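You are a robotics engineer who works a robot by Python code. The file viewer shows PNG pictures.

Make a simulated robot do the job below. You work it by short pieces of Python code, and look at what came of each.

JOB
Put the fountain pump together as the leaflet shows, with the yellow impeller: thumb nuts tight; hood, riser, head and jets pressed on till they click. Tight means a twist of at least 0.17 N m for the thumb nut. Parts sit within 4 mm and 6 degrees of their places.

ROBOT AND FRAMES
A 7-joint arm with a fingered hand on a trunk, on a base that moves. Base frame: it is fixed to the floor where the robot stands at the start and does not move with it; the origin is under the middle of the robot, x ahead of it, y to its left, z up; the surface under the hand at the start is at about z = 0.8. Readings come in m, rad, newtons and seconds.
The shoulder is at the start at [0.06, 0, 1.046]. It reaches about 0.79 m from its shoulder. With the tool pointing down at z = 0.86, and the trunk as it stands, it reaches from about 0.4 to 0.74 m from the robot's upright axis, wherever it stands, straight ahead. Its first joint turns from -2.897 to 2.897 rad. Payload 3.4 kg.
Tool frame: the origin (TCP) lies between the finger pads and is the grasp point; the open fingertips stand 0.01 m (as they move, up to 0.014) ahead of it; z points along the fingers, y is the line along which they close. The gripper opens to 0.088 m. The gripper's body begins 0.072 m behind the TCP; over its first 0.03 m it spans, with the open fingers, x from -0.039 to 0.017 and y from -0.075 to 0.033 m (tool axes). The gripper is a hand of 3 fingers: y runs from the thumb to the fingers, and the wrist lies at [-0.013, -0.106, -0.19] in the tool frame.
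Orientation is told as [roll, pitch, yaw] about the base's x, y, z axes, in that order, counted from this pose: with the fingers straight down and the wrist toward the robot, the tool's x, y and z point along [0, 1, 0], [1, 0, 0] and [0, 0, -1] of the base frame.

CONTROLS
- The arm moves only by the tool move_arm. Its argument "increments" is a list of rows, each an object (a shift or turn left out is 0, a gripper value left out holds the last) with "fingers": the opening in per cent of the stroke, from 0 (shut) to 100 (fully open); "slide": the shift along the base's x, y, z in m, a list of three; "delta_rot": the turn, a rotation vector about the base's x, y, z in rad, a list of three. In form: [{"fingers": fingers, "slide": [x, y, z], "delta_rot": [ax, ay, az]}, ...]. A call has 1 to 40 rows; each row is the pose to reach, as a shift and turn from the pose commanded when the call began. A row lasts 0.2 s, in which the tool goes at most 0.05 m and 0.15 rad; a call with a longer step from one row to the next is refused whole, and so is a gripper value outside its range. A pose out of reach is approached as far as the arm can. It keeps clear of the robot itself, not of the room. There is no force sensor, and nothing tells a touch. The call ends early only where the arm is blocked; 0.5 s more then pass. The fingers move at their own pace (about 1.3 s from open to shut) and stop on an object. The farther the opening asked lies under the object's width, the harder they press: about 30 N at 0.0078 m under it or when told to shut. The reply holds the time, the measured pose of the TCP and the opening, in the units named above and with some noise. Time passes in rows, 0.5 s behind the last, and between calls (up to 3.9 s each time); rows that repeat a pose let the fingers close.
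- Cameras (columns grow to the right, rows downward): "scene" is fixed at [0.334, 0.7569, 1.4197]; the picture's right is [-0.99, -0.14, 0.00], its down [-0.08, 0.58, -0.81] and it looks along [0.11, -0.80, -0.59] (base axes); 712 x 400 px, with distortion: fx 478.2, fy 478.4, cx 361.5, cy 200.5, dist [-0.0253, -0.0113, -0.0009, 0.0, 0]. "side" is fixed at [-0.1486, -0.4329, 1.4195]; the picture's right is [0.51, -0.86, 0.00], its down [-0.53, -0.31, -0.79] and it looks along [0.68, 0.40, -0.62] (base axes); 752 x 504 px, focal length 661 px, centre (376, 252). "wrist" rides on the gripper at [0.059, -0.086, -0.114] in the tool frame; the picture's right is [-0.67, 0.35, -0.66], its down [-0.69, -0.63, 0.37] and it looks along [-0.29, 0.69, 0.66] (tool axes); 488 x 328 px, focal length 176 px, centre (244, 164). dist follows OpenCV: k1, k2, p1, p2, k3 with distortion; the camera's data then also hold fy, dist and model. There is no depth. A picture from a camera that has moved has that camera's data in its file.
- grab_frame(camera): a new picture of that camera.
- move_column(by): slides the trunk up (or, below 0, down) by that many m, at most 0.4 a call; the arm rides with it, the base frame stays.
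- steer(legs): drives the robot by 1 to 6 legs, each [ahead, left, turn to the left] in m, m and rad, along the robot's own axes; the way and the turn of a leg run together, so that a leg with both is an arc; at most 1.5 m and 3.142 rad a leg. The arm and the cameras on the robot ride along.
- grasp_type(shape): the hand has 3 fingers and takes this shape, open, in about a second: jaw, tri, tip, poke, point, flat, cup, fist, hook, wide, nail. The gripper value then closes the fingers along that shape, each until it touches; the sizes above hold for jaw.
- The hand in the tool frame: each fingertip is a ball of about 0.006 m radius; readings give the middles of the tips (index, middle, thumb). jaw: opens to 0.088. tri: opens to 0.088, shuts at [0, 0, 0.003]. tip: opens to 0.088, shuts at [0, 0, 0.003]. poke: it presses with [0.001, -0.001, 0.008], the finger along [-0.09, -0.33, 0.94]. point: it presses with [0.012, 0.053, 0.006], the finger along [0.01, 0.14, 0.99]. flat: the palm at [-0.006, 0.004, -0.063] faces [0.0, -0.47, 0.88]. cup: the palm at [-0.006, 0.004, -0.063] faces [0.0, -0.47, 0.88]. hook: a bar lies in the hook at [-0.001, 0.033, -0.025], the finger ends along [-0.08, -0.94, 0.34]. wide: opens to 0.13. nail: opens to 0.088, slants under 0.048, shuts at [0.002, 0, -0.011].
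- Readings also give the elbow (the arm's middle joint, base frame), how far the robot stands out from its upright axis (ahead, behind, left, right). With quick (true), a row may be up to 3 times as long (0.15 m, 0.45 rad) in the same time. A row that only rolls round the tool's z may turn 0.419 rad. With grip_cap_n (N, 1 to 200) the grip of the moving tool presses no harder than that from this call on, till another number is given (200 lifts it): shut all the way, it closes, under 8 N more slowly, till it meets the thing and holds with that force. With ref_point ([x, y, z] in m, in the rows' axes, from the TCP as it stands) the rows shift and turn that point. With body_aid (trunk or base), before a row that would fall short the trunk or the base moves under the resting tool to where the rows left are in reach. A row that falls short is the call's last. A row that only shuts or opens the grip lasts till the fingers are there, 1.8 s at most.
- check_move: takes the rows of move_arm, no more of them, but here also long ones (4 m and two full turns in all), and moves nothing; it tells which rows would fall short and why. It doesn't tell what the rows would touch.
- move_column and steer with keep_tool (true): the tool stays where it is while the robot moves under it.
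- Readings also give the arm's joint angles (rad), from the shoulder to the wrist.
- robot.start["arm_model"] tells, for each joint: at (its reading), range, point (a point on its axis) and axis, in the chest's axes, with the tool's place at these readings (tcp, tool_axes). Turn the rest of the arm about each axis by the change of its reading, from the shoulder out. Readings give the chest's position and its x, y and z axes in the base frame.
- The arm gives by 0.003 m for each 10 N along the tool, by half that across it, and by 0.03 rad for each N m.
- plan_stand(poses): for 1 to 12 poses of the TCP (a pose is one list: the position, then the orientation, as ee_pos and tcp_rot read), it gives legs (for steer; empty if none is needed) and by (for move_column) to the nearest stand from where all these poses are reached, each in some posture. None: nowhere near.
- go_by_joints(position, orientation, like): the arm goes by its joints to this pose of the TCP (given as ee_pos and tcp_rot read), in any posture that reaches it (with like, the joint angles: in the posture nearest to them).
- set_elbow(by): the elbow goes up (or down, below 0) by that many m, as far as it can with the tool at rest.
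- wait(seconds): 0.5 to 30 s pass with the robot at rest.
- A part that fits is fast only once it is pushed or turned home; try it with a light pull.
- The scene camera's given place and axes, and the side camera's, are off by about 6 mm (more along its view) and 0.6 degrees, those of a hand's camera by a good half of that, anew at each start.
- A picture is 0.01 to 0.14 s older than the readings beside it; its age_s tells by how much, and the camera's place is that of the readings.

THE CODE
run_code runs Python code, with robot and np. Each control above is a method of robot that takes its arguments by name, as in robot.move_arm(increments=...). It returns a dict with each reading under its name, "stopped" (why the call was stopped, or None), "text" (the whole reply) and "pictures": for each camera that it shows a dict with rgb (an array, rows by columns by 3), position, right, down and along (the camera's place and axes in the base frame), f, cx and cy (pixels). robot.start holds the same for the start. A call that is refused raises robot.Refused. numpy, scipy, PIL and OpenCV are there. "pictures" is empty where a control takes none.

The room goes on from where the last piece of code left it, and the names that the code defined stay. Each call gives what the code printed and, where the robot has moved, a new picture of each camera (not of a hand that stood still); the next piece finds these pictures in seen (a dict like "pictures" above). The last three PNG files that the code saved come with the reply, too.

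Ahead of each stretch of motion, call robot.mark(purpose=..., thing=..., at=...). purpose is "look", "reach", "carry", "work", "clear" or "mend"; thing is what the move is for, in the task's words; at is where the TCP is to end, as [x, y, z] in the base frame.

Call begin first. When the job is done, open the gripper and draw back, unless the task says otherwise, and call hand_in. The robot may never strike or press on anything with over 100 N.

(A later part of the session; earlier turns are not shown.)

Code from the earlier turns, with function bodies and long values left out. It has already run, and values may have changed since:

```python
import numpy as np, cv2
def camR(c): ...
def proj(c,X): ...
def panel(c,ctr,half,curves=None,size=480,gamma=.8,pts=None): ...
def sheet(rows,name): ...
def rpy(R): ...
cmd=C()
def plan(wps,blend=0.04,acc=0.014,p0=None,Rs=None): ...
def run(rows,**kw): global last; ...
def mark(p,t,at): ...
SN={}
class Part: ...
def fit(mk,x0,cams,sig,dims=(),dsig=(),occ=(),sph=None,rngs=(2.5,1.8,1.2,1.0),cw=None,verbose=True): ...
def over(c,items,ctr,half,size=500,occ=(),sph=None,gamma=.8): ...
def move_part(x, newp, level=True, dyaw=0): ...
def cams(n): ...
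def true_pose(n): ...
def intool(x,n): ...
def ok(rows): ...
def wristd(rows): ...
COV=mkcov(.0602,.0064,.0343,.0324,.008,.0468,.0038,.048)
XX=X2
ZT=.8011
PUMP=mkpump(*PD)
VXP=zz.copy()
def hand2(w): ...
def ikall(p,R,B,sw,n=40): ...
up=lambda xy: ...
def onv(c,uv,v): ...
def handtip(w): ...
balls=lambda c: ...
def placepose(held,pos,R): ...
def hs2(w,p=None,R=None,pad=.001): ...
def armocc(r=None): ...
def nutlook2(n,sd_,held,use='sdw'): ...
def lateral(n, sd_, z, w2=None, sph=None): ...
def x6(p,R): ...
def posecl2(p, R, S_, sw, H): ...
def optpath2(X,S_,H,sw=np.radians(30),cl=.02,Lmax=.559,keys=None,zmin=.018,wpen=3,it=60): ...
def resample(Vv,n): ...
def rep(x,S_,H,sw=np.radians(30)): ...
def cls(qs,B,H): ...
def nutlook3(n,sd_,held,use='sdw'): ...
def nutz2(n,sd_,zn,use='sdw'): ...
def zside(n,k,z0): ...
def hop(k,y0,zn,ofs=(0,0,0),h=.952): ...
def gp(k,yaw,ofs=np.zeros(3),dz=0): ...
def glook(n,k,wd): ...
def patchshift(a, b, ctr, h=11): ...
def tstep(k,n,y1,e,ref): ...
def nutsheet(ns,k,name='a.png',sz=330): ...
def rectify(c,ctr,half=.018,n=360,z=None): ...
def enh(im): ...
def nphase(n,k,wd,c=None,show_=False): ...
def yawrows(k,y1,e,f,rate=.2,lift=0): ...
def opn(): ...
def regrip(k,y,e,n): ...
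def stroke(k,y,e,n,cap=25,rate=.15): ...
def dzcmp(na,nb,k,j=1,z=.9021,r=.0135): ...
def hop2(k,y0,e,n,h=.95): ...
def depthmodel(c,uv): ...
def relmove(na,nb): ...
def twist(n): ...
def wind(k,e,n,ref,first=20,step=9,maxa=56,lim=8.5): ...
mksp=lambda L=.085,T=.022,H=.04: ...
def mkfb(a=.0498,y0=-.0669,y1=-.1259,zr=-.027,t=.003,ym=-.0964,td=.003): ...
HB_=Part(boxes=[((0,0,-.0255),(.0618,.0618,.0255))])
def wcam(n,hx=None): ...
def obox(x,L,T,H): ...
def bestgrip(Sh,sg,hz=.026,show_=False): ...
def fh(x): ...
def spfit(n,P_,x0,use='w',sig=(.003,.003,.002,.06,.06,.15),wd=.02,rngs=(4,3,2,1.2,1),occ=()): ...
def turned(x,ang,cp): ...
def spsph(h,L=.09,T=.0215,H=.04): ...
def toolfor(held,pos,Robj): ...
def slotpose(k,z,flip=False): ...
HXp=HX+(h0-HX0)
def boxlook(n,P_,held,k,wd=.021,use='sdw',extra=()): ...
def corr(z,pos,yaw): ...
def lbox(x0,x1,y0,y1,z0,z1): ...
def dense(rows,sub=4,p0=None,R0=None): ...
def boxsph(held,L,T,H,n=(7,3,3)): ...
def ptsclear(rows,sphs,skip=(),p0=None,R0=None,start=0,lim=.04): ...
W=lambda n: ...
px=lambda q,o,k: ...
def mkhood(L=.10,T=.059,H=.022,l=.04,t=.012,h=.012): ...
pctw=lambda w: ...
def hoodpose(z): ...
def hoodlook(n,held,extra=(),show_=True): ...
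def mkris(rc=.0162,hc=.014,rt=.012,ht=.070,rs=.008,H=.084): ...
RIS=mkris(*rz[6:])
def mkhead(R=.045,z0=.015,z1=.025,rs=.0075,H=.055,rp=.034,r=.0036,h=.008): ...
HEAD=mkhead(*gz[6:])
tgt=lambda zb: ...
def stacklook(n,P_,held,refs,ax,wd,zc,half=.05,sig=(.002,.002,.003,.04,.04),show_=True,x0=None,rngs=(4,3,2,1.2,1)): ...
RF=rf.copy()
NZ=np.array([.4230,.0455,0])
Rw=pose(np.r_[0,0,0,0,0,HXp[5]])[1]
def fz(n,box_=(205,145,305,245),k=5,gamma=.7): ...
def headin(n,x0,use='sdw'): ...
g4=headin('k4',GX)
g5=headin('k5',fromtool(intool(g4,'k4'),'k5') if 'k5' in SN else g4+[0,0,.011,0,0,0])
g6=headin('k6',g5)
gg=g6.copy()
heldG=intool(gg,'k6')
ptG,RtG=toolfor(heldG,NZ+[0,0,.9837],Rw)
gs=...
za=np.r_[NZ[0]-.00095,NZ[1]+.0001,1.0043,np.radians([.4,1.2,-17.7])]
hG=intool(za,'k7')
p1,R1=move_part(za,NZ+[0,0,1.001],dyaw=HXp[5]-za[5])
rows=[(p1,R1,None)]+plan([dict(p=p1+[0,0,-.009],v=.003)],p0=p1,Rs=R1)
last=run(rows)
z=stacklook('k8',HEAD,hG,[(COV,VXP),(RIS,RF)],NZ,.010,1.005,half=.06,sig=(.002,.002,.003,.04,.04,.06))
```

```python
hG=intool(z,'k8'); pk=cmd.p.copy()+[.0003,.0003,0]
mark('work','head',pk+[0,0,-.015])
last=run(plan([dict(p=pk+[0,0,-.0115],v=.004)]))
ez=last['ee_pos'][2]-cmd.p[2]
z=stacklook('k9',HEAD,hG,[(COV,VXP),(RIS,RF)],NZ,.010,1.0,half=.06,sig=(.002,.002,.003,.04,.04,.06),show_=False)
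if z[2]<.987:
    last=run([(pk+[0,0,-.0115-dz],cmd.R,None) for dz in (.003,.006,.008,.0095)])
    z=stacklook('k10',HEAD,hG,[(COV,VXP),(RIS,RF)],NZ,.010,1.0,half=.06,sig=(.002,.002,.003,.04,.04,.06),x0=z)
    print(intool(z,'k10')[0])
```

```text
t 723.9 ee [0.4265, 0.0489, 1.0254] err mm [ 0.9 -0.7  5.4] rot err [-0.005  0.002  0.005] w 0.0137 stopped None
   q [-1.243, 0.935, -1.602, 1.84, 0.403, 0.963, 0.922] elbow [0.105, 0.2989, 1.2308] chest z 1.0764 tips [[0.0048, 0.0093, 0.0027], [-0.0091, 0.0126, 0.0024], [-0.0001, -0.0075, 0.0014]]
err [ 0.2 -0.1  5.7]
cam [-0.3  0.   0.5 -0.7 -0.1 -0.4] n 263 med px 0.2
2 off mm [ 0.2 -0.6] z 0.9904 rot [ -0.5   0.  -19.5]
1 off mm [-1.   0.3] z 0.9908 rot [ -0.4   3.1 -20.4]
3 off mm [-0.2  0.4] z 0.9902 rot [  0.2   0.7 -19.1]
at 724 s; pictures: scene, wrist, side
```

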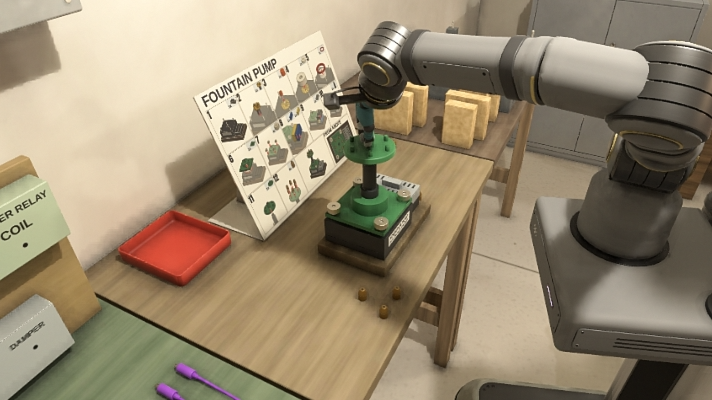

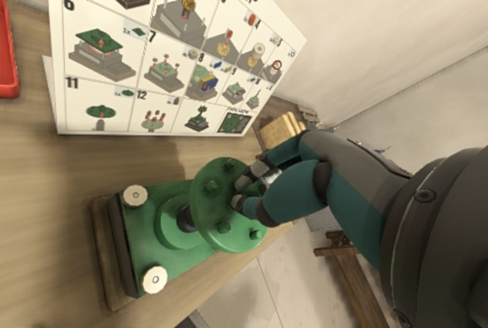

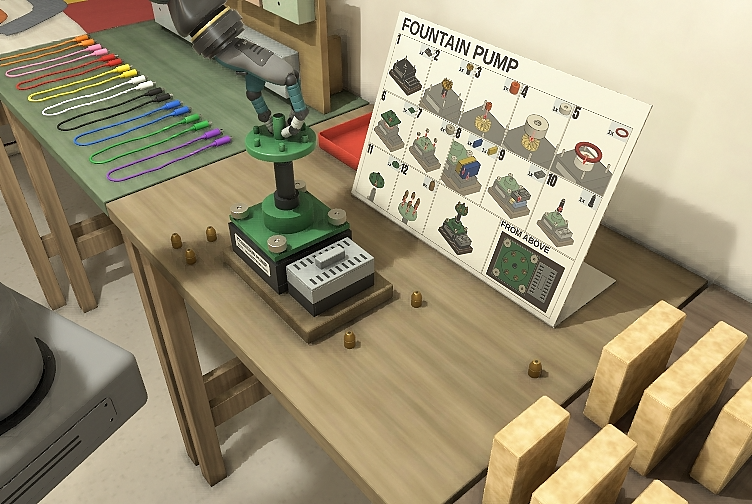

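```python
s,d,w=cams('k9')
def crop(n,box_,k,gamma=.8,cam=2):
    im=cams(n)[cam]['rgb'][box_[1]:box_[3],box_[0]:box_[2]]
    im=cv2.resize(im,(500,500),interpolation=cv2.INTER_CUBIC); return np.ascontiguousarray((255*(im/255.)**gamma).astype(np.uint8))
sheet([[panel(c,NZ+[0,0,.995],.05,size=500,gamma=.5) for c in (s,d,w)],[crop('y1',(80,85,220,225),0),crop('r1',(0,60,110,170),0),crop('h5',(20,0,130,110),0)]],'a.png')
best=[]
for n in SN:
    if n.startswith('k'): continue
    try: w_=cams(n)[2]
    except: continue
    v=np.array([.3808,-.2389,.81])-w_['position']; uv=proj(w_,np.array([[.3808,-.2389,.81]]))[0]
    if 10<uv[0]<478 and 10<uv[1]<318 and v@w_['along']>0: best.append((round(np.degrees(np.arcsin(-v[2]/np.linalg.norm(v))),1),round(np.linalg.norm(v),3),n,uv.round()))
print(sorted(best)[:12])
```

```text
[(np.float64(11.2), np.float64(0.654), 'cov_grip', array([418., 316.])), (np.float64(15.4), np.float64(0.666), 'cov_pre', array([392., 310.])), (np.float64(18.1), np.float64(0.619), 'g7', array([199., 277.])), (np.float64(24.5), np.float64(0.486), 't5', array([312., 190.])), (np.float64(24.6), np.float64(0.487), 't5o', array([311., 190.])), (np.float64(24.9), np.float64(0.48), 't4', array([323., 225.])), (np.float64(25.5), np.float64(0.47), 't3', array([332., 269.])), (np.float64(26.2), np.float64(0.48), 'n2_c9', array([345., 309.])), (np.float64(26.2), np.float64(0.482), 'l6', array([323., 192.])), (np.float64(26.2), np.float64(0.482), 'l7', array([323., 192.])), (np.float64(26.3), np.float64(0.476), 'c0', array([342., 306.])), (np.float64(26.3), np.float64(0.476), 'n2_open', array([342., 306.]))]
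at 724 s; pictures: a.png
```

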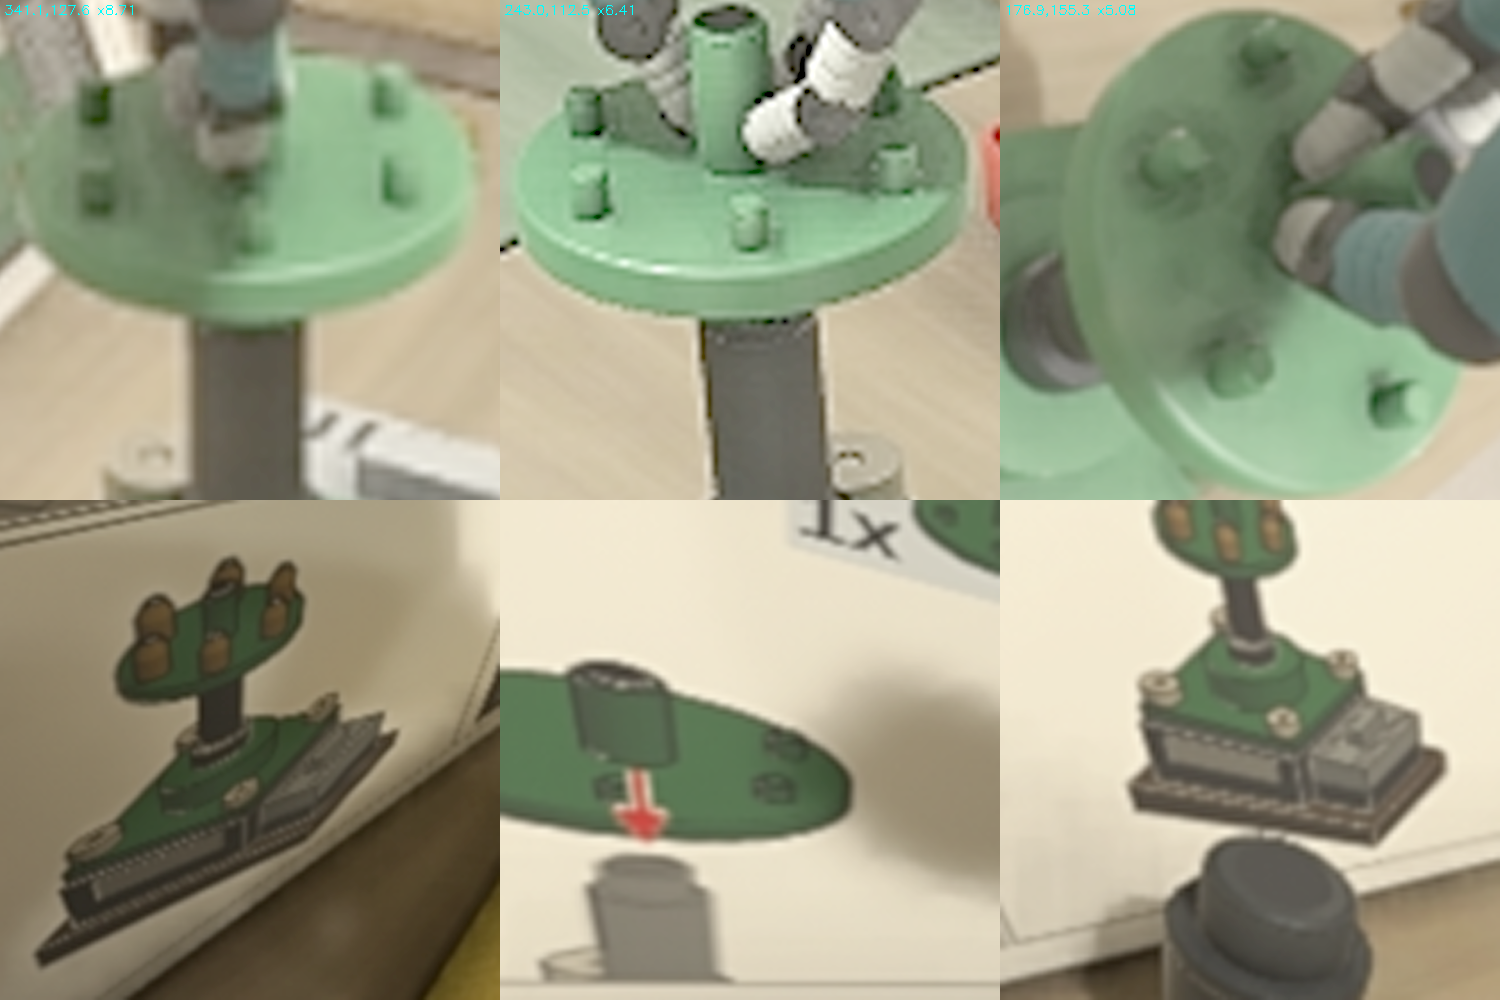

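```python
LB=np.array([.6281,.0765,.8047]); LR=np.array([.4956,-.3235,.8046]); la=(LR-LB)/np.linalg.norm(LR-LB)
nu=np.array([-la[1],la[0],0]); lb=nu*(.677-.572)+np.array([0,0,1.086-.805]); lb/=np.linalg.norm(lb)
def rect(c,a0,a1,b0,b1,k=6000):
    A,Bq=np.meshgrid(np.arange(a0,a1,1/k),np.arange(b1,b0,-1/k)); X=LB+A[...,None]*la+Bq[...,None]*lb
    uv=proj(c,X.reshape(-1,3)).reshape(A.shape+(2,)).astype(np.float32)-.5
    im=cv2.remap(c['rgb'],uv[...,0],uv[...,1],cv2.INTER_CUBIC).astype(float); im=im/np.percentile(im.reshape(-1,3),85,axis=0)*235
    return np.ascontiguousarray(np.clip(255*(np.clip(im,0,255)/255)**.7,0,255).astype(np.uint8))
ims=[rect(W(n),.17,.30,-.005,.095,3800)[:380,:494] for n in ('y1','y0','h9','h7','k4')]+[rect(cams('k9')[1],.17,.30,-.005,.095,3800)[:380,:494]]
sheet([ims[:3],ims[3:]],'a.png')
sheet([[panel(W(n),np.array([.3808,-.2389,.82]),.07,size=500) for n in ('cov_grip','cov_pre','g7')]],'b.png')
```

```text
at 724 s; pictures: a.png, b.png
```

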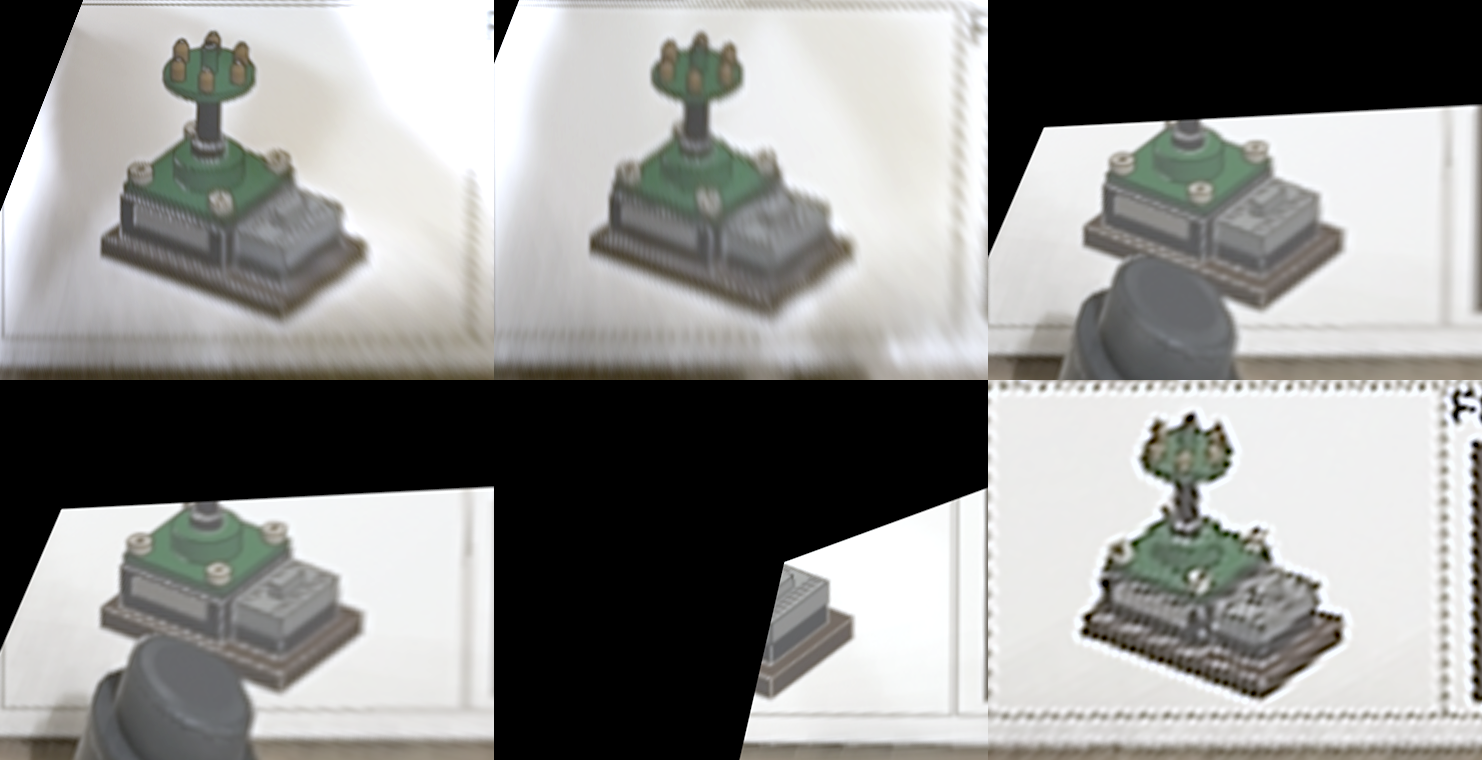

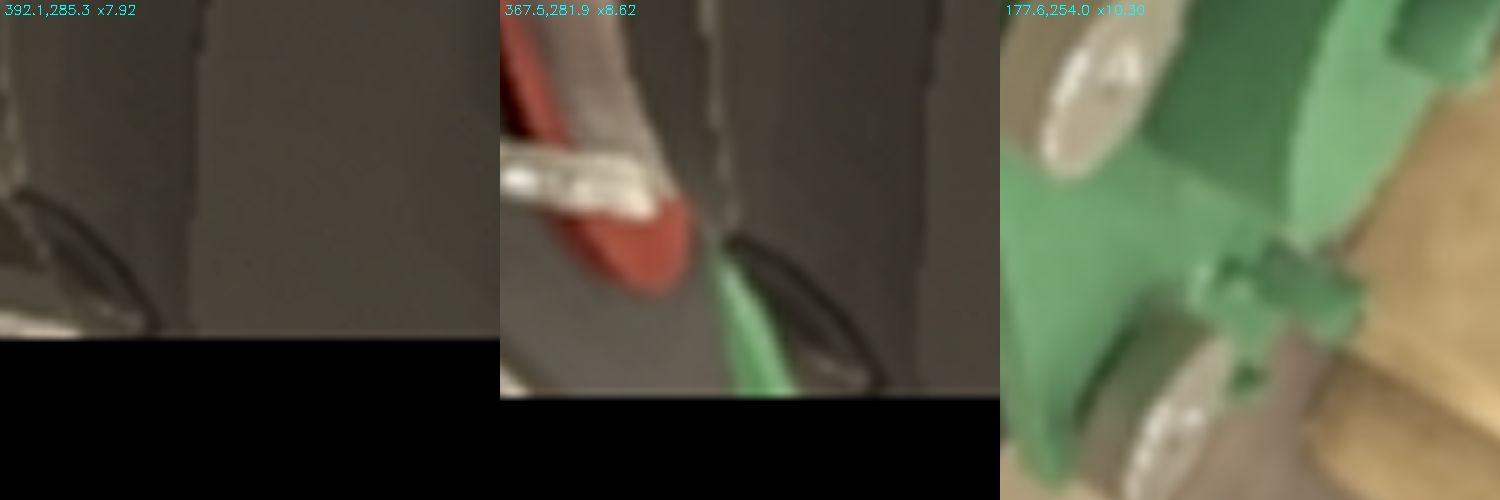

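```python
LI=rect(W('y1'),.19,.275,.005,.092,11000)
LI2=rect(W('h5'),.19,.275,.005,.092,11000)
from PIL import Image
Image.fromarray(np.hstack([LI,LI2])).save('a.png'); print(LI.shape)
print(PUMP.boxes if hasattr(PUMP,'boxes') else PUMP, HB_.boxes)
```

```text
(957, 936, 3)
[((0, 0, np.float64(-0.026962553269034493)), (np.float64(0.0618417794575914), np.float64(0.0618417794575914), np.float64(0.026962553269034493))), ((0, np.float64(-0.09643658874045187), np.float64(-0.04056991952869801)), (np.float64(0.049825773649946295), np.float64(0.02951212883932379), np.float64(0.013355187009370975))), ((0, np.float64(-0.03121275864448965), np.float64(-0.0644625532690345)), (np.float64(0.07126668164514587), np.float64(0.1076748022364679), np.float64(0.010537446730965506)))] [((0, 0, -0.0255), (0.0618, 0.0618, 0.0255))]
at 724 s; pictures: a.png
```

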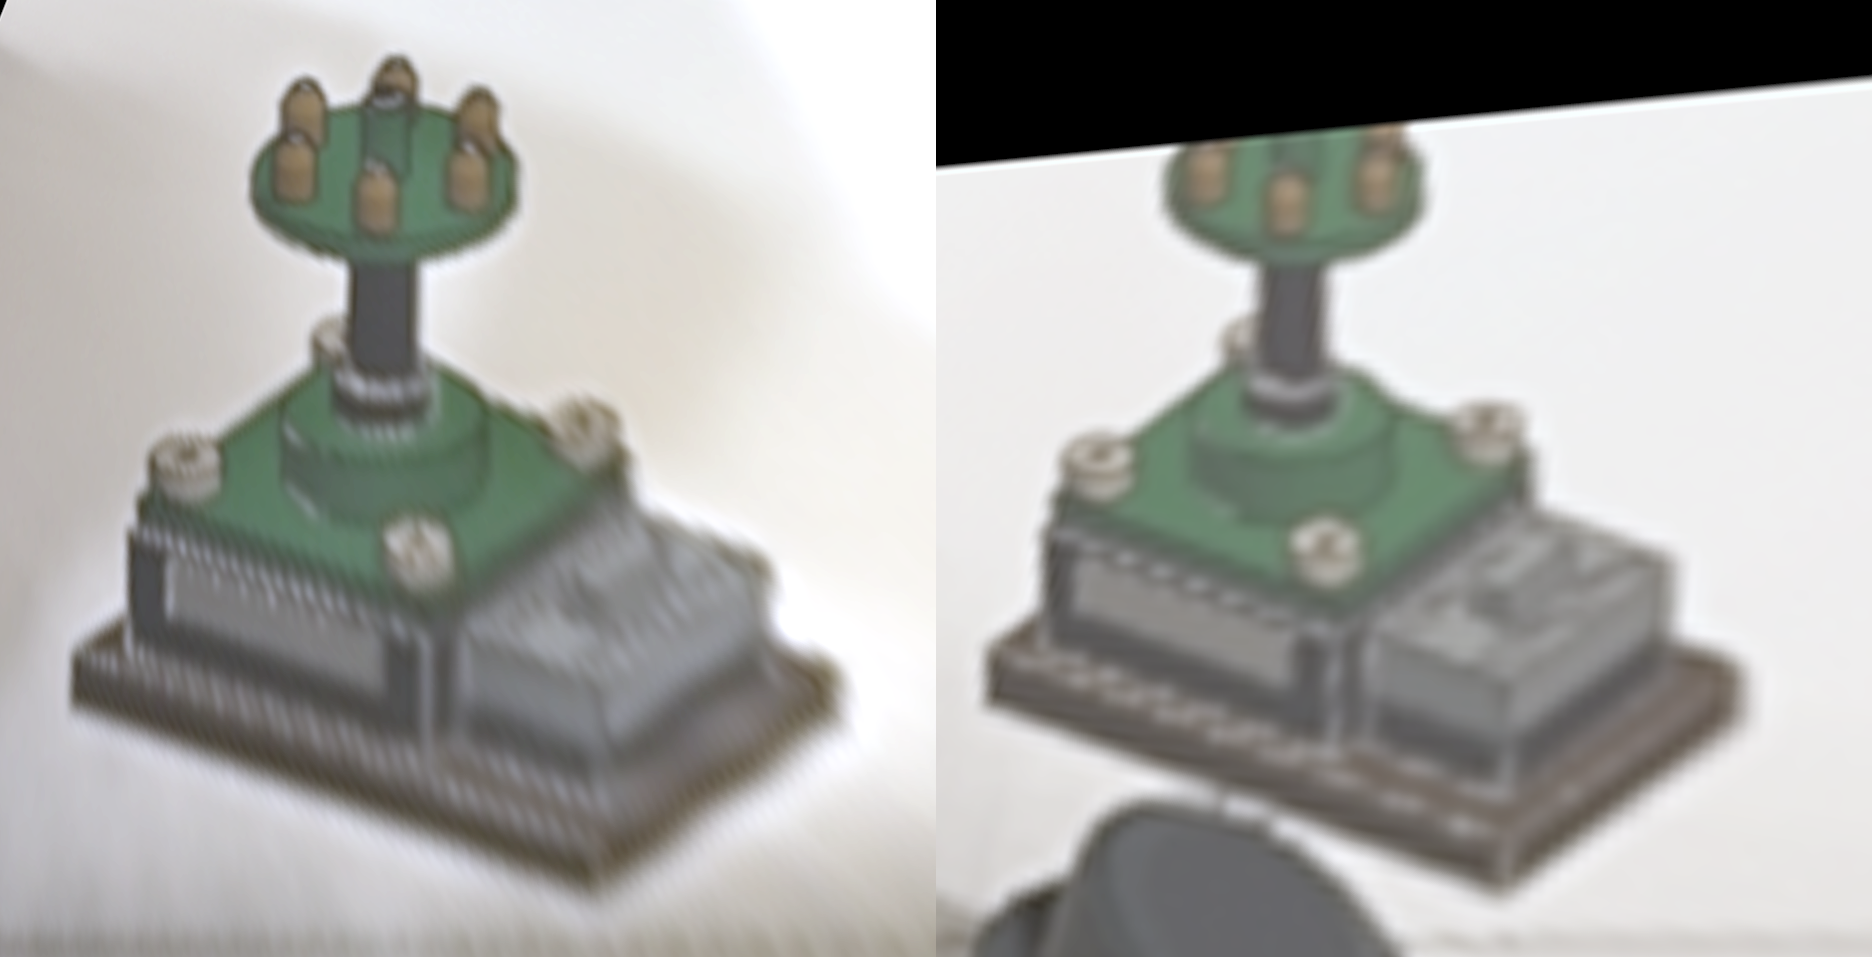

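```python
P3=np.array([[-.048,.048,.902],[-.048,-.048,.902],[.048,-.048,.902],[-.0713,.0765,.8221],[-.0713,.0765,.8011],[-.0713,-.139,.8011],[-.0713,-.139,.8221],[.0713,-.139,.8221],[.0713,-.139,.8011],[-.05,-.1258,.8221],[-.0618,-.0618,.8221],[-.0618,-.0618,.875]])
out=[]
for im,q in ((LI2,[(162,455),(389,543),(553,420),(52,660),(52,705),(569,892),(569,842),(806,668),(806,715),(574,797),(398,755),(398,628)]),):
    q=np.array(q,float); A=np.c_[P3-[0,0,.9],np.ones(len(P3))]; M=np.linalg.lstsq(A,q,rcond=None)[0]; print(M.round(0),(A@M-q).round(1).T)
    pr_=lambda X:(np.c_[np.array(X)-[0,0,.9],np.ones(len(X))]@M)
    for zb in (.9837,.9903):
        o=im.copy()
        def circ(r,z,c=(0,0),col=(255,0,255)):
            X=[[c[0]+r*np.cos(a),c[1]+r*np.sin(a),z] for a in np.linspace(0,6.283,70)]
            for u in pr_(X): cv2.circle(o,(int(u[0]),int(u[1])),1,col,-1)
        circ(.0447,zb+.015);circ(.0447,zb+.0245);circ(.0343,.9139);circ(.0343,.888);circ(.0165,.9153);circ(.0165,.9295)
        for zz in (.8493,.8734):
            X=[[-.05,-.067,zz],[-.05,-.1258,zz],[.05,-.1258,zz]]; cv2.polylines(o,[pr_(X).astype(np.int32)],False,(255,0,255),1)
        out.append(o)
Image.fromarray(np.hstack(out)).save('a.png')
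```

```text
[[ 1673. -1214.]
 [-2395.  -849.]
 [   15. -2439.]
 [  356.   444.]] [[-1.3  1.6 -1.8  0.2 -0.1 -1.  -0.7  0.9  0.6 -1.7  1.3  2.1]
 [ 1.3 -5.2  1.3 -4.8  1.4 -2.7 -3.9 -2.9  1.3  4.1  6.1  4.1]]
at 724 s; pictures: a.png
```

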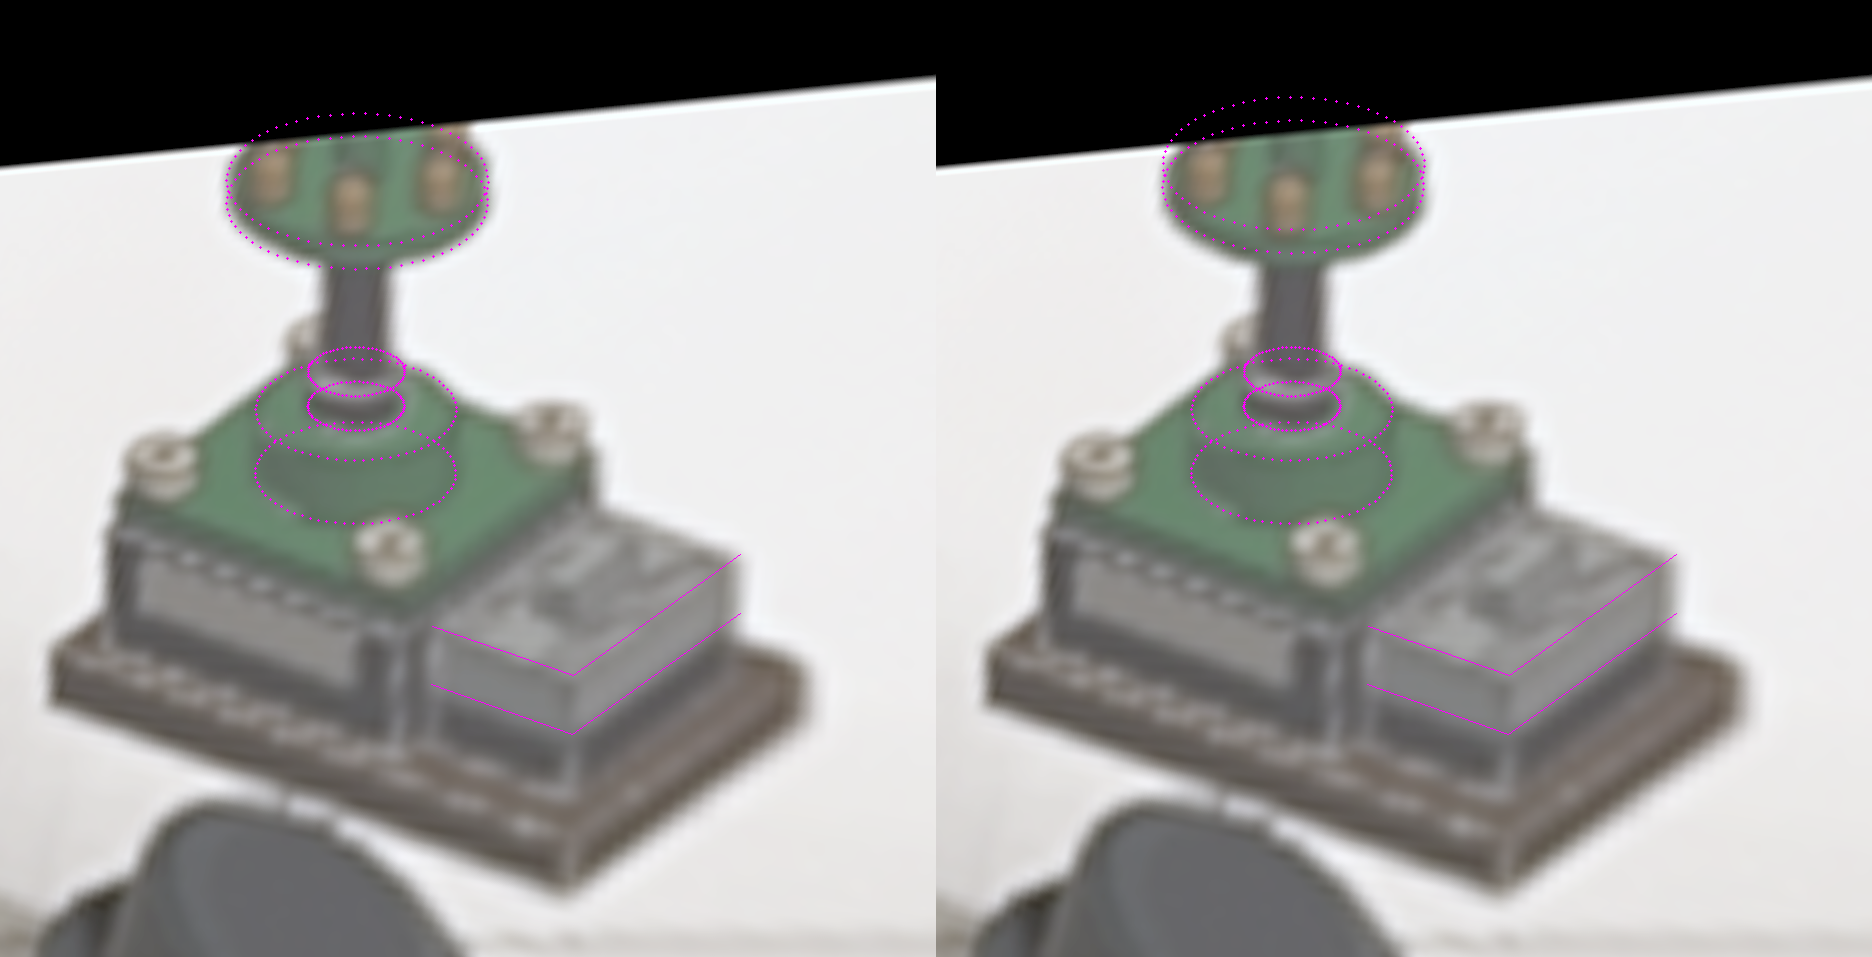

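```python
z9=z.copy()
last=run([(cmd.p+[0,0,-dz],cmd.R,None) for dz in (.002,.004,.0055)])
z=stacklook('k10',HEAD,hG,[(COV,VXP),(RIS,RF)],NZ,.010,1.0,half=.06,sig=(.002,.002,.004,.04,.04,.06),x0=np.r_[NZ[:2],last['ee_pos'][2]-.0338,0,0,HXp[5]])
print(intool(z,'k10')[0])
```

```text
t 724.9 ee [0.426, 0.0497, 1.0208] err mm [0.4 0.1 6.3] rot err [-0.006  0.001  0.005] w 0.0141 stopped None
   q [-1.237, 0.941, -1.592, 1.847, 0.408, 0.953, 0.925] elbow [0.1087, 0.2963, 1.2311] chest z 1.0762 tips [[0.0048, 0.0093, 0.0027], [-0.0103, 0.0129, 0.0031], [-0.0001, -0.0069, 0.0004]]
err [-0.1 -0.   6.5]
cam [-0.7 -0.3  0.2  0.2  0.2 -1.5] n 271 med px 0.19
2 off mm [-0.1 -0.5] z 0.9858 rot [  0.    0.1 -19.9]
1 off mm [-0.9  0.1] z 0.9861 rot [  0.2   2.3 -21.9]
3 off mm [-0.3  0.1] z 0.9856 rot [  0.5   0.5 -21.8]
[-0.0034  0.0015  0.0356]
at 725 s; pictures: scene, wrist, side, a.png
```

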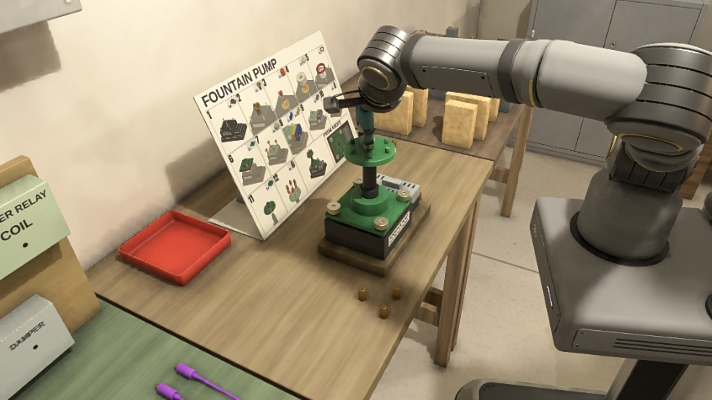

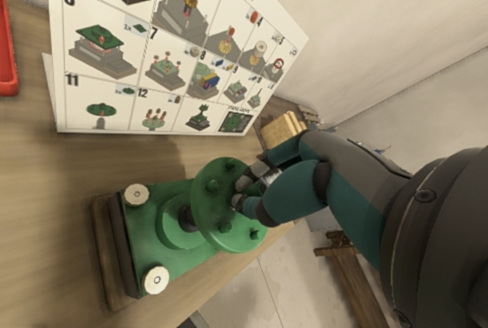

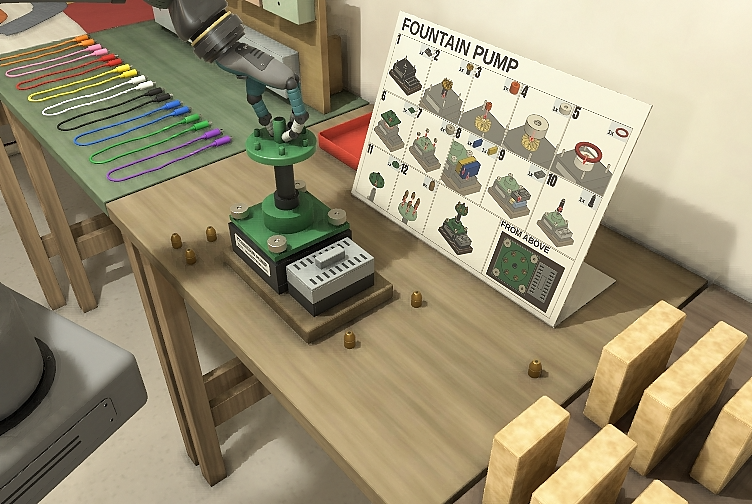

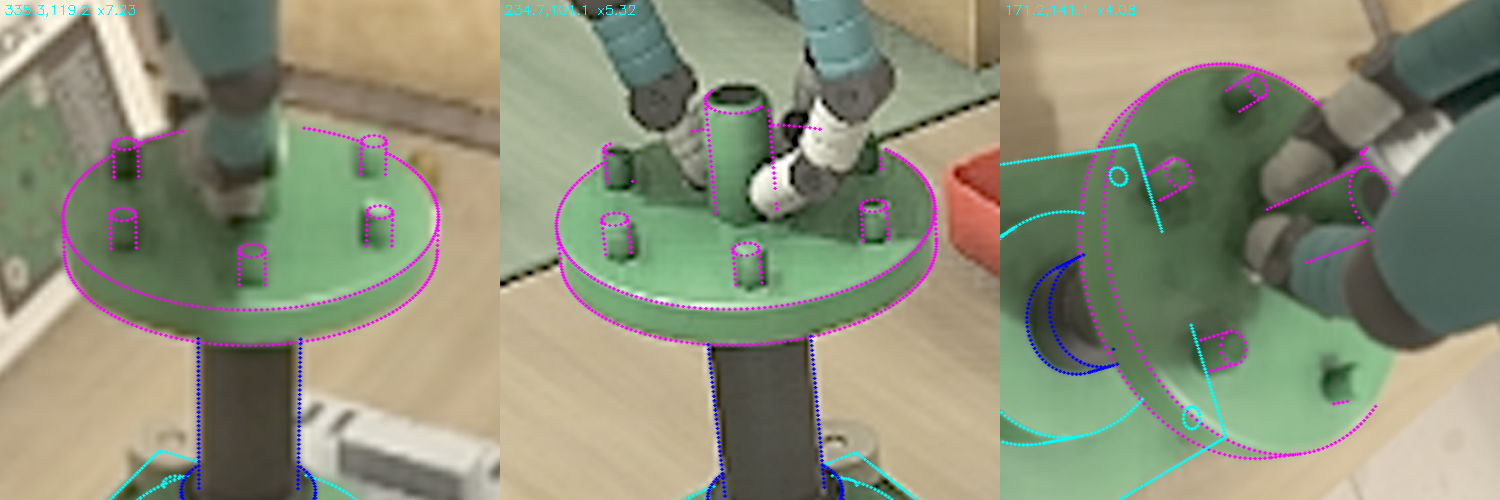

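```python
z10=z.copy()
last=run([(cmd.p+[0,0,-dz],cmd.R,None) for dz in (.002,.004)])
z=stacklook('k11',HEAD,hG,[(COV,VXP),(RIS,RF)],NZ,.010,1.0,half=.06,sig=(.002,.002,.004,.04,.04,.06),x0=np.r_[NZ[:2],.985,0,0,HXp[5]],show_=False)
print(intool(z,'k11')[0])
for n in ('k7','k9','k10','k11'):
    s,d,w=cams(n); fit(RIS,RF,[s,d],[.002,.002,.002,.001,.001],occ=[(COV,VXP),(HEAD,z)],rngs=(2,1.2,1))
```

```text
t 725.6 ee [0.4266, 0.0495, 1.0193] err mm [ 1.  -0.1  8.8] rot err [-0.006  0.     0.005] w 0.0142 stopped None
   q [-1.239, 0.942, -1.588, 1.85, 0.41, 0.946, 0.927] elbow [0.1075, 0.2979, 1.2302] chest z 1.0764 tips [[0.005, 0.0081, 0.0011], [-0.0103, 0.0129, 0.0031], [0.0003, -0.0067, 0.0009]]
err [0.7 1.4 8.9]
cam [ 0.3 -0.6  1.5 -1.2 -1.7 -0. ] n 274 med px 0.21
2 off mm [-0.2 -0.4] z 0.9858 rot [  0.1  -0.  -19.7]
1 off mm [-0.3  0.1] z 0.986 rot [  0.2   1.1 -21.6]
3 off mm [0.  0.1] z 0.9857 rot [  0.4   0.1 -20.6]
[-0.0044  0.0028  0.034 ]
fit [0.4231 0.0456 0.9152] tilt [ 0.1 -0.   0. ] dims [] sd mm [0.17 0.18 0.21] [0.1 0.1 0. ] n [82, 113]
fit [0.423  0.0456 0.9152] tilt [ 0.1 -0.   0. ] dims [] sd mm [0.17 0.18 0.21] [0.1 0.1 0. ] n [80, 117]
fit [0.423  0.0455 0.9152] tilt [ 0.1 -0.   0. ] dims [] sd mm [0.17 0.18 0.22] [0.1 0.1 0. ] n [79, 114]
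fit [0.423  0.0455 0.9151] tilt [ 0.1 -0.  -0. ] dims [] sd mm [0.17 0.18 0.22] [0.1 0.1 0. ] n [78, 110]
at 726 s; pictures: scene, wrist, side
```

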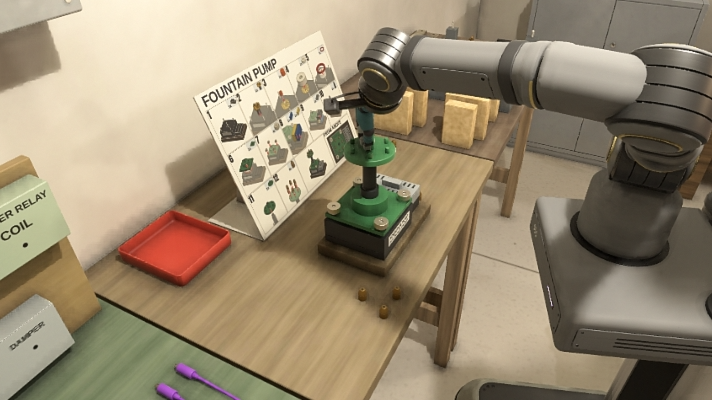

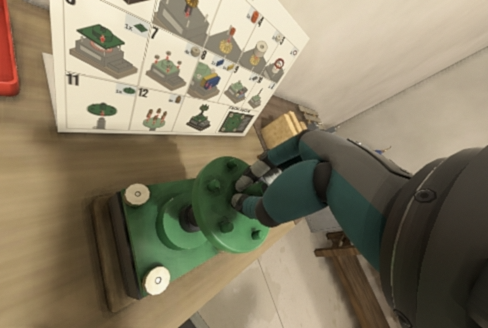

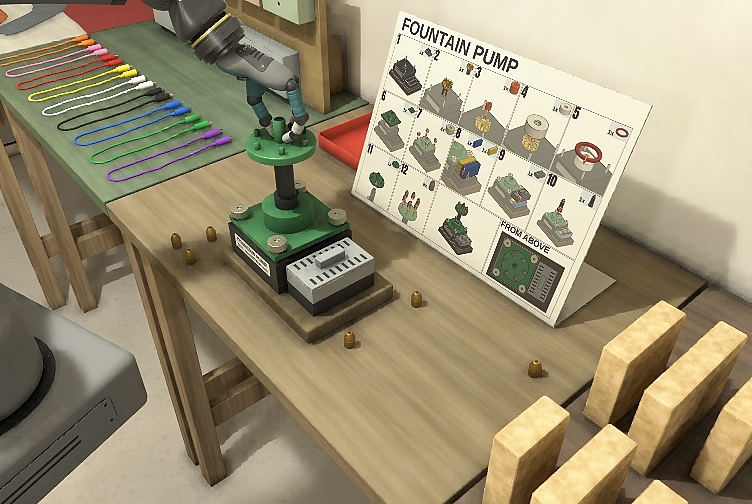

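```python
z11=z.copy(); pp=cmd.p.copy(); pp[2]=1.022
last=run([(pp+[0,0,dz],cmd.R,None) for dz in (-.006,-.001,.003,.0055,.007)])
z=stacklook('k12',HEAD,hG,[(COV,VXP),(RIS,RF)],NZ,.010,1.0,half=.06,sig=(.002,.002,.004,.04,.04,.06),x0=z11+[0,0,.001,0,0,0])
print(intool(z,'k12')[0])
```

```text
t 727.1 ee [0.4265, 0.0499, 1.0233] err mm [ 0.9  0.3 -5.7] rot err [0.002 0.006 0.004] w 0.0084 stopped None
   q [-1.244, 0.929, -1.604, 1.843, 0.401, 0.969, 0.922] elbow [0.1073, 0.2974, 1.2337] chest z 1.0767 tips [[0.0062, 0.0064, 0.0021], [-0.0103, 0.0136, 0.0049], [0.0003, -0.0067, 0.0009]]
err [ 0.5  0.7 -4.7]
cam [ 0.  -0.3  0.5 -1.3 -0.9 -0.6] n 262 med px 0.22
2 off mm [-0.3 -0.2] z 0.9859 rot [  0.4  -0.5 -21.6]
1 off mm [0.3 0.1] z 0.9849 rot [  0.9  -1.  -21.2]
3 off mm [-0.1  0.2] z 0.9857 rot [  0.6  -0.3 -21.4]
[-0.0038  0.0022  0.0388]
at 727 s; pictures: scene, wrist, side, a.png
```

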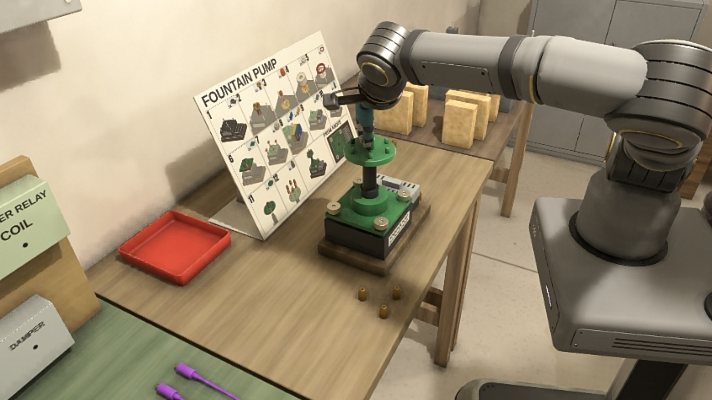

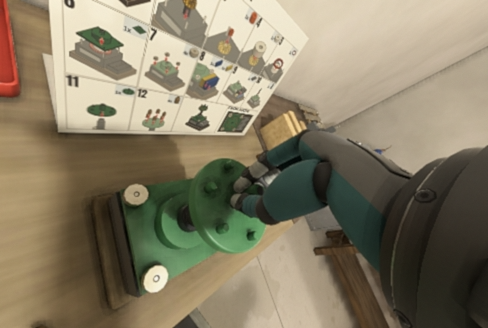

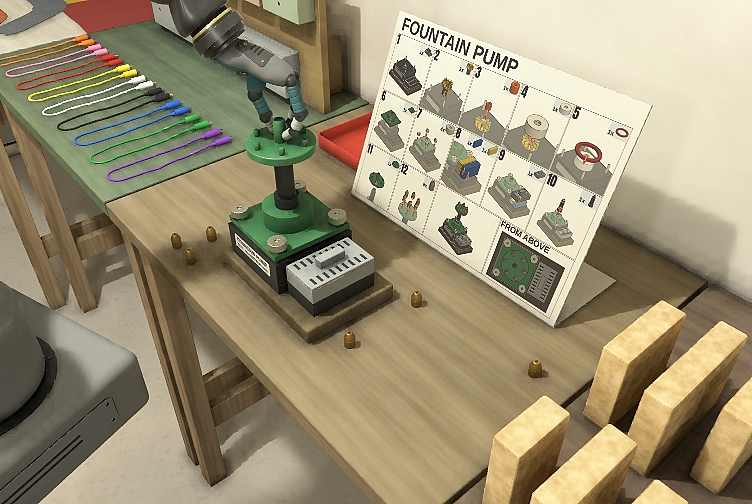

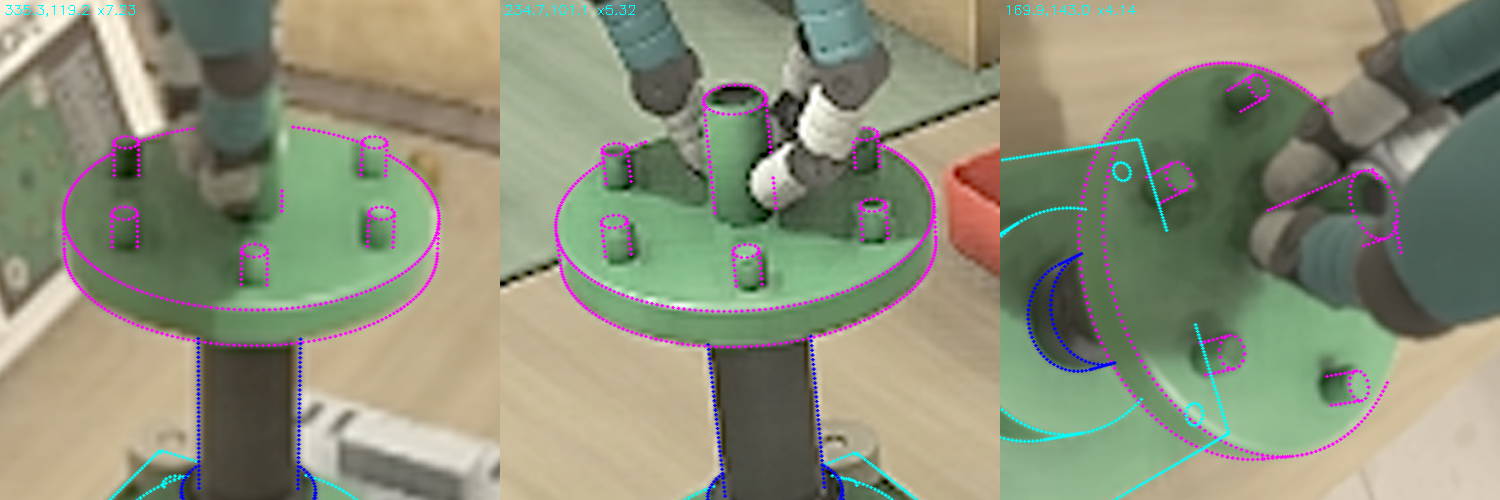

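```python
GF=np.r_[NZ[:2],.9857,0,0,np.radians(-20.6)]
JP={k[-1]:np.r_[XX[k][:2],ZT] for k in XX if k.startswith('jet')}
def bestviews(p,nmax=6,names=None):
    b=[]
    for n in (names or SN):
        try: w_=cams(n)[2]
        except: continue
        v=p-w_['position']; uv=proj(w_,p[None])[0]
        if 25<uv[0]<463 and 25<uv[1]<303 and v@w_['along']>0 and not (uv[0]>225 and uv[1]>120 and uv[1]<200+(uv[0]-225)*.5): b.append((round(np.linalg.norm(v),3),round(np.degrees(np.arcsin(-v[2]/np.linalg.norm(v)))),n))
    return sorted(b)[:nmax]
for k in JP: print(k,bestviews(JP[k]+[0,0,.011],8))
s,d,w=cams('k12')
sheet([[panel(c,JP['D']+[0,0,.011],.02,size=375) for c in (cams('k12')[1],W('g9'),W('y5'),W('h7'))],[panel(c,JP['B']+[0,0,.011],.02,size=375) for c in (s,d,W('r2'),W('g9'))]],'a.png')
```

```text
A [(np.float64(0.117), 56, 'ring_dn2'), (np.float64(0.117), 56, 'ring_grip2'), (np.float64(0.135), 61, 'ring_up2'), (np.float64(0.212), 74, 't11o'), (np.float64(0.213), 74, 't9'), (np.float64(0.213), 75, 't11'), (np.float64(0.214), 74, 't7'), (np.float64(0.214), 74, 't7o')]
B [(np.float64(0.206), 80, 'ring_in2'), (np.float64(0.206), 80, 'ring_rel'), (np.float64(0.21), 79, 'ring_in'), (np.float64(0.211), 82, 'c0'), (np.float64(0.211), 82, 'n2_open'), (np.float64(0.212), 81, 'n2_c8'), (np.float64(0.212), 82, 'n2_c7'), (np.float64(0.212), 82, 'n2_c9')]
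C [(np.float64(0.219), 72, 'c0'), (np.float64(0.219), 72, 'n2_open'), (np.float64(0.219), 73, 'n2_c7'), (np.float64(0.219), 73, 'n2_c9'), (np.float64(0.22), 72, 'n2_c8'), (np.float64(0.22), 73, 'n2_c0'), (np.float64(0.221), 72, 'n2_c6'), (np.float64(0.221), 73, 'n2_c5')]
D [(np.float64(0.125), 65, 'bush_grip'), (np.float64(0.152), 30, 'g9'), (np.float64(0.153), 70, 'bush_pre'), (np.float64(0.163), 36, 'g8'), (np.float64(0.18), 39, 'n1_dn'), (np.float64(0.18), 39, 'n1_grip'), (np.float64(0.201), 36, 'b3'), (np.float64(0.206), 81, 'u4')]
E [(np.float64(0.144), 83, 'k1'), (np.float64(0.146), 76, 'k4'), (np.float64(0.158), 77, 'k5'), (np.float64(0.158), 77, 'k6'), (np.float64(0.172), 79, 'k3'), (np.float64(0.172), 84, 'k0'), (np.float64(0.19), 46, 'y1'), (np.float64(0.193), 47, 'y2')]
F [(np.float64(0.283), 66, 'a1'), (np.float64(0.287), 24, 'b3'), (np.float64(0.293), 23, 'bush_grip'), (np.float64(0.303), 28, 'bush_pre'), (np.float64(0.366), 45, 'a0'), (np.float64(0.39), 69, 'start'), (np.float64(0.399), 32, 'h2'), (np.float64(0.4), 27, 'h8')]
at 727 s; pictures: a.png
```

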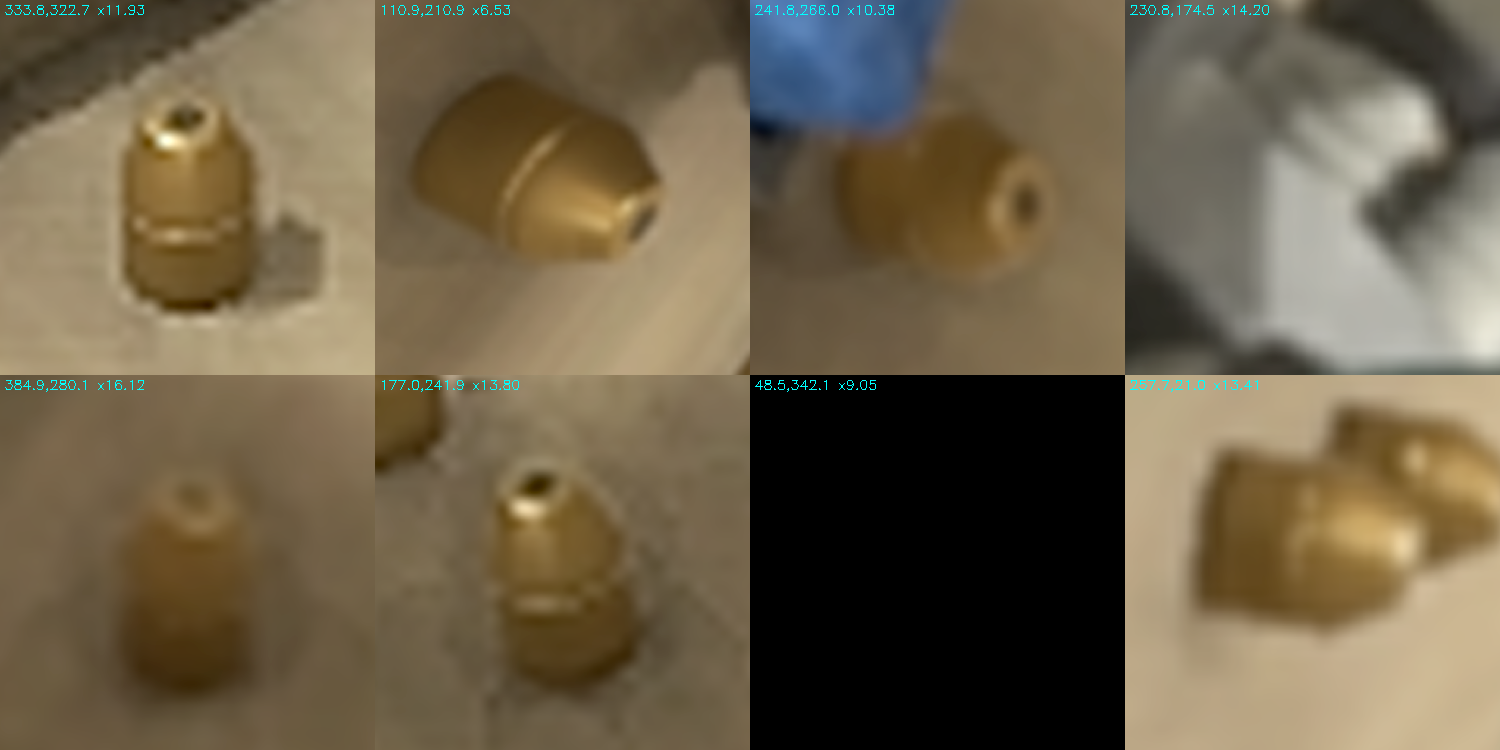

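```python
def mkjet(r=.007,h=.011,rt=.004,H=.022):
    return Part(revs=[(0,0,[(0,0),(r,0),(r,h),(rt,H),(0,H)],[1,3],[1,2])])
jz=fit(mkjet,JP['D'],[cams('k12')[1],cams('k7')[1],W('g9'),W('g8'),W('bush_grip'),W('n1_dn')],[.002,.002,.0003],dims=[.007,.011,.004,.022],dsig=[.0005,.001,.0005,.001],rngs=(3,2,1.2,1))
JET=mkjet(*jz[6:]); JD=jz[6:].copy()
JX={}
vs={'A':['ring_dn2','t11o','t9'],'B':['ring_in2','c0'],'C':['c0','n2_c0'],'D':['g9','bush_grip'],'E':['k1','k4','y1'],'F':['a1','a0']}
for k in JP:
    cc=[cams('k2')[1],cams('k12')[1]]+([cams('k4')[0]] if k in 'ABC' else [])+([cams('k2')[0]] if k=='F' else [])+[W(n) for n in vs[k]]
    JX[k]=fit(JET,JP[k],cc,[.002,.002,.0002],rngs=(3,2,1.2,1))
def spho(c,A_,ctr,half,size=750):
    im=panel(c,ctr,half,None,size,.8); uv=proj(c,ctr)[0]; dd=(np.array(ctr)-c['position'])@camR(c)[2]; h=half*c['f']/dd; s_=size/(2*h)
    for X in A_:
        q=(proj(c,X[:3])[0]-(uv-h))*s_-.5; cv2.circle(im,(int(q[0]),int(q[1])),int(X[3]*c['f']/((X[:3]-c['position'])@camR(c)[2])*s_),(255,0,255),1,cv2.LINE_AA)
    return im
ims=[]
for n in ('k7','k2'):
    p,R=true_pose(n); H=hand2(.009 if n=='k7' else .0108); A_=np.c_[p+H[:,:3]@R.T,H[:,3]]
    ims.append(spho(cams(n)[1],A_[:37],p+[0,0,.02],.055))
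sheet([ims],'a.png')
```

```text
fit [ 0.3354 -0.1073  0.8007] tilt [-0. -0. -0.] dims [0.0074 0.0134 0.0038 0.0209] sd mm [0.13 0.07 0.22] [0. 0. 0.] n [45, 45, 46, 44, 27, 19]
fit [0.415  0.1958 0.8011] tilt [-0. -0. -0.] dims [] sd mm [0.07 0.09 0.15] [0. 0. 0.] n [36, 35, 33, 41, 39, 19]
fit [0.3568 0.1844 0.801 ] tilt [-0.  0.  0.] dims [] sd mm [0.09 0.13 0.17] [0. 0. 0.] n [30, 31, 34, 37, 38]
fit [0.3741 0.2291 0.801 ] tilt [-0.  0. -0.] dims [] sd mm [0.11 0.11 0.17] [0. 0. 0.] n [35, 36, 30, 34, 34]
fit [ 0.3352 -0.1073  0.8008] tilt [-0. -0. -0.] dims [] sd mm [0.15 0.09 0.15] [0. 0. 0.] n [44, 44, 46, 30]
fit [ 0.4457 -0.1454  0.801 ] tilt [ 0. -0.  0.] dims [] sd mm [0.12 0.09 0.15] [0. 0. 0.] n [41, 42, 12, 29, 21]
fit [ 0.4098 -0.3275  0.801 ] tilt [-0. -0. -0.] dims [] sd mm [0.23 0.12 0.18] [0. 0. 0.] n [41, 40, 22, 21, 23]
at 727 s; pictures: a.png
```

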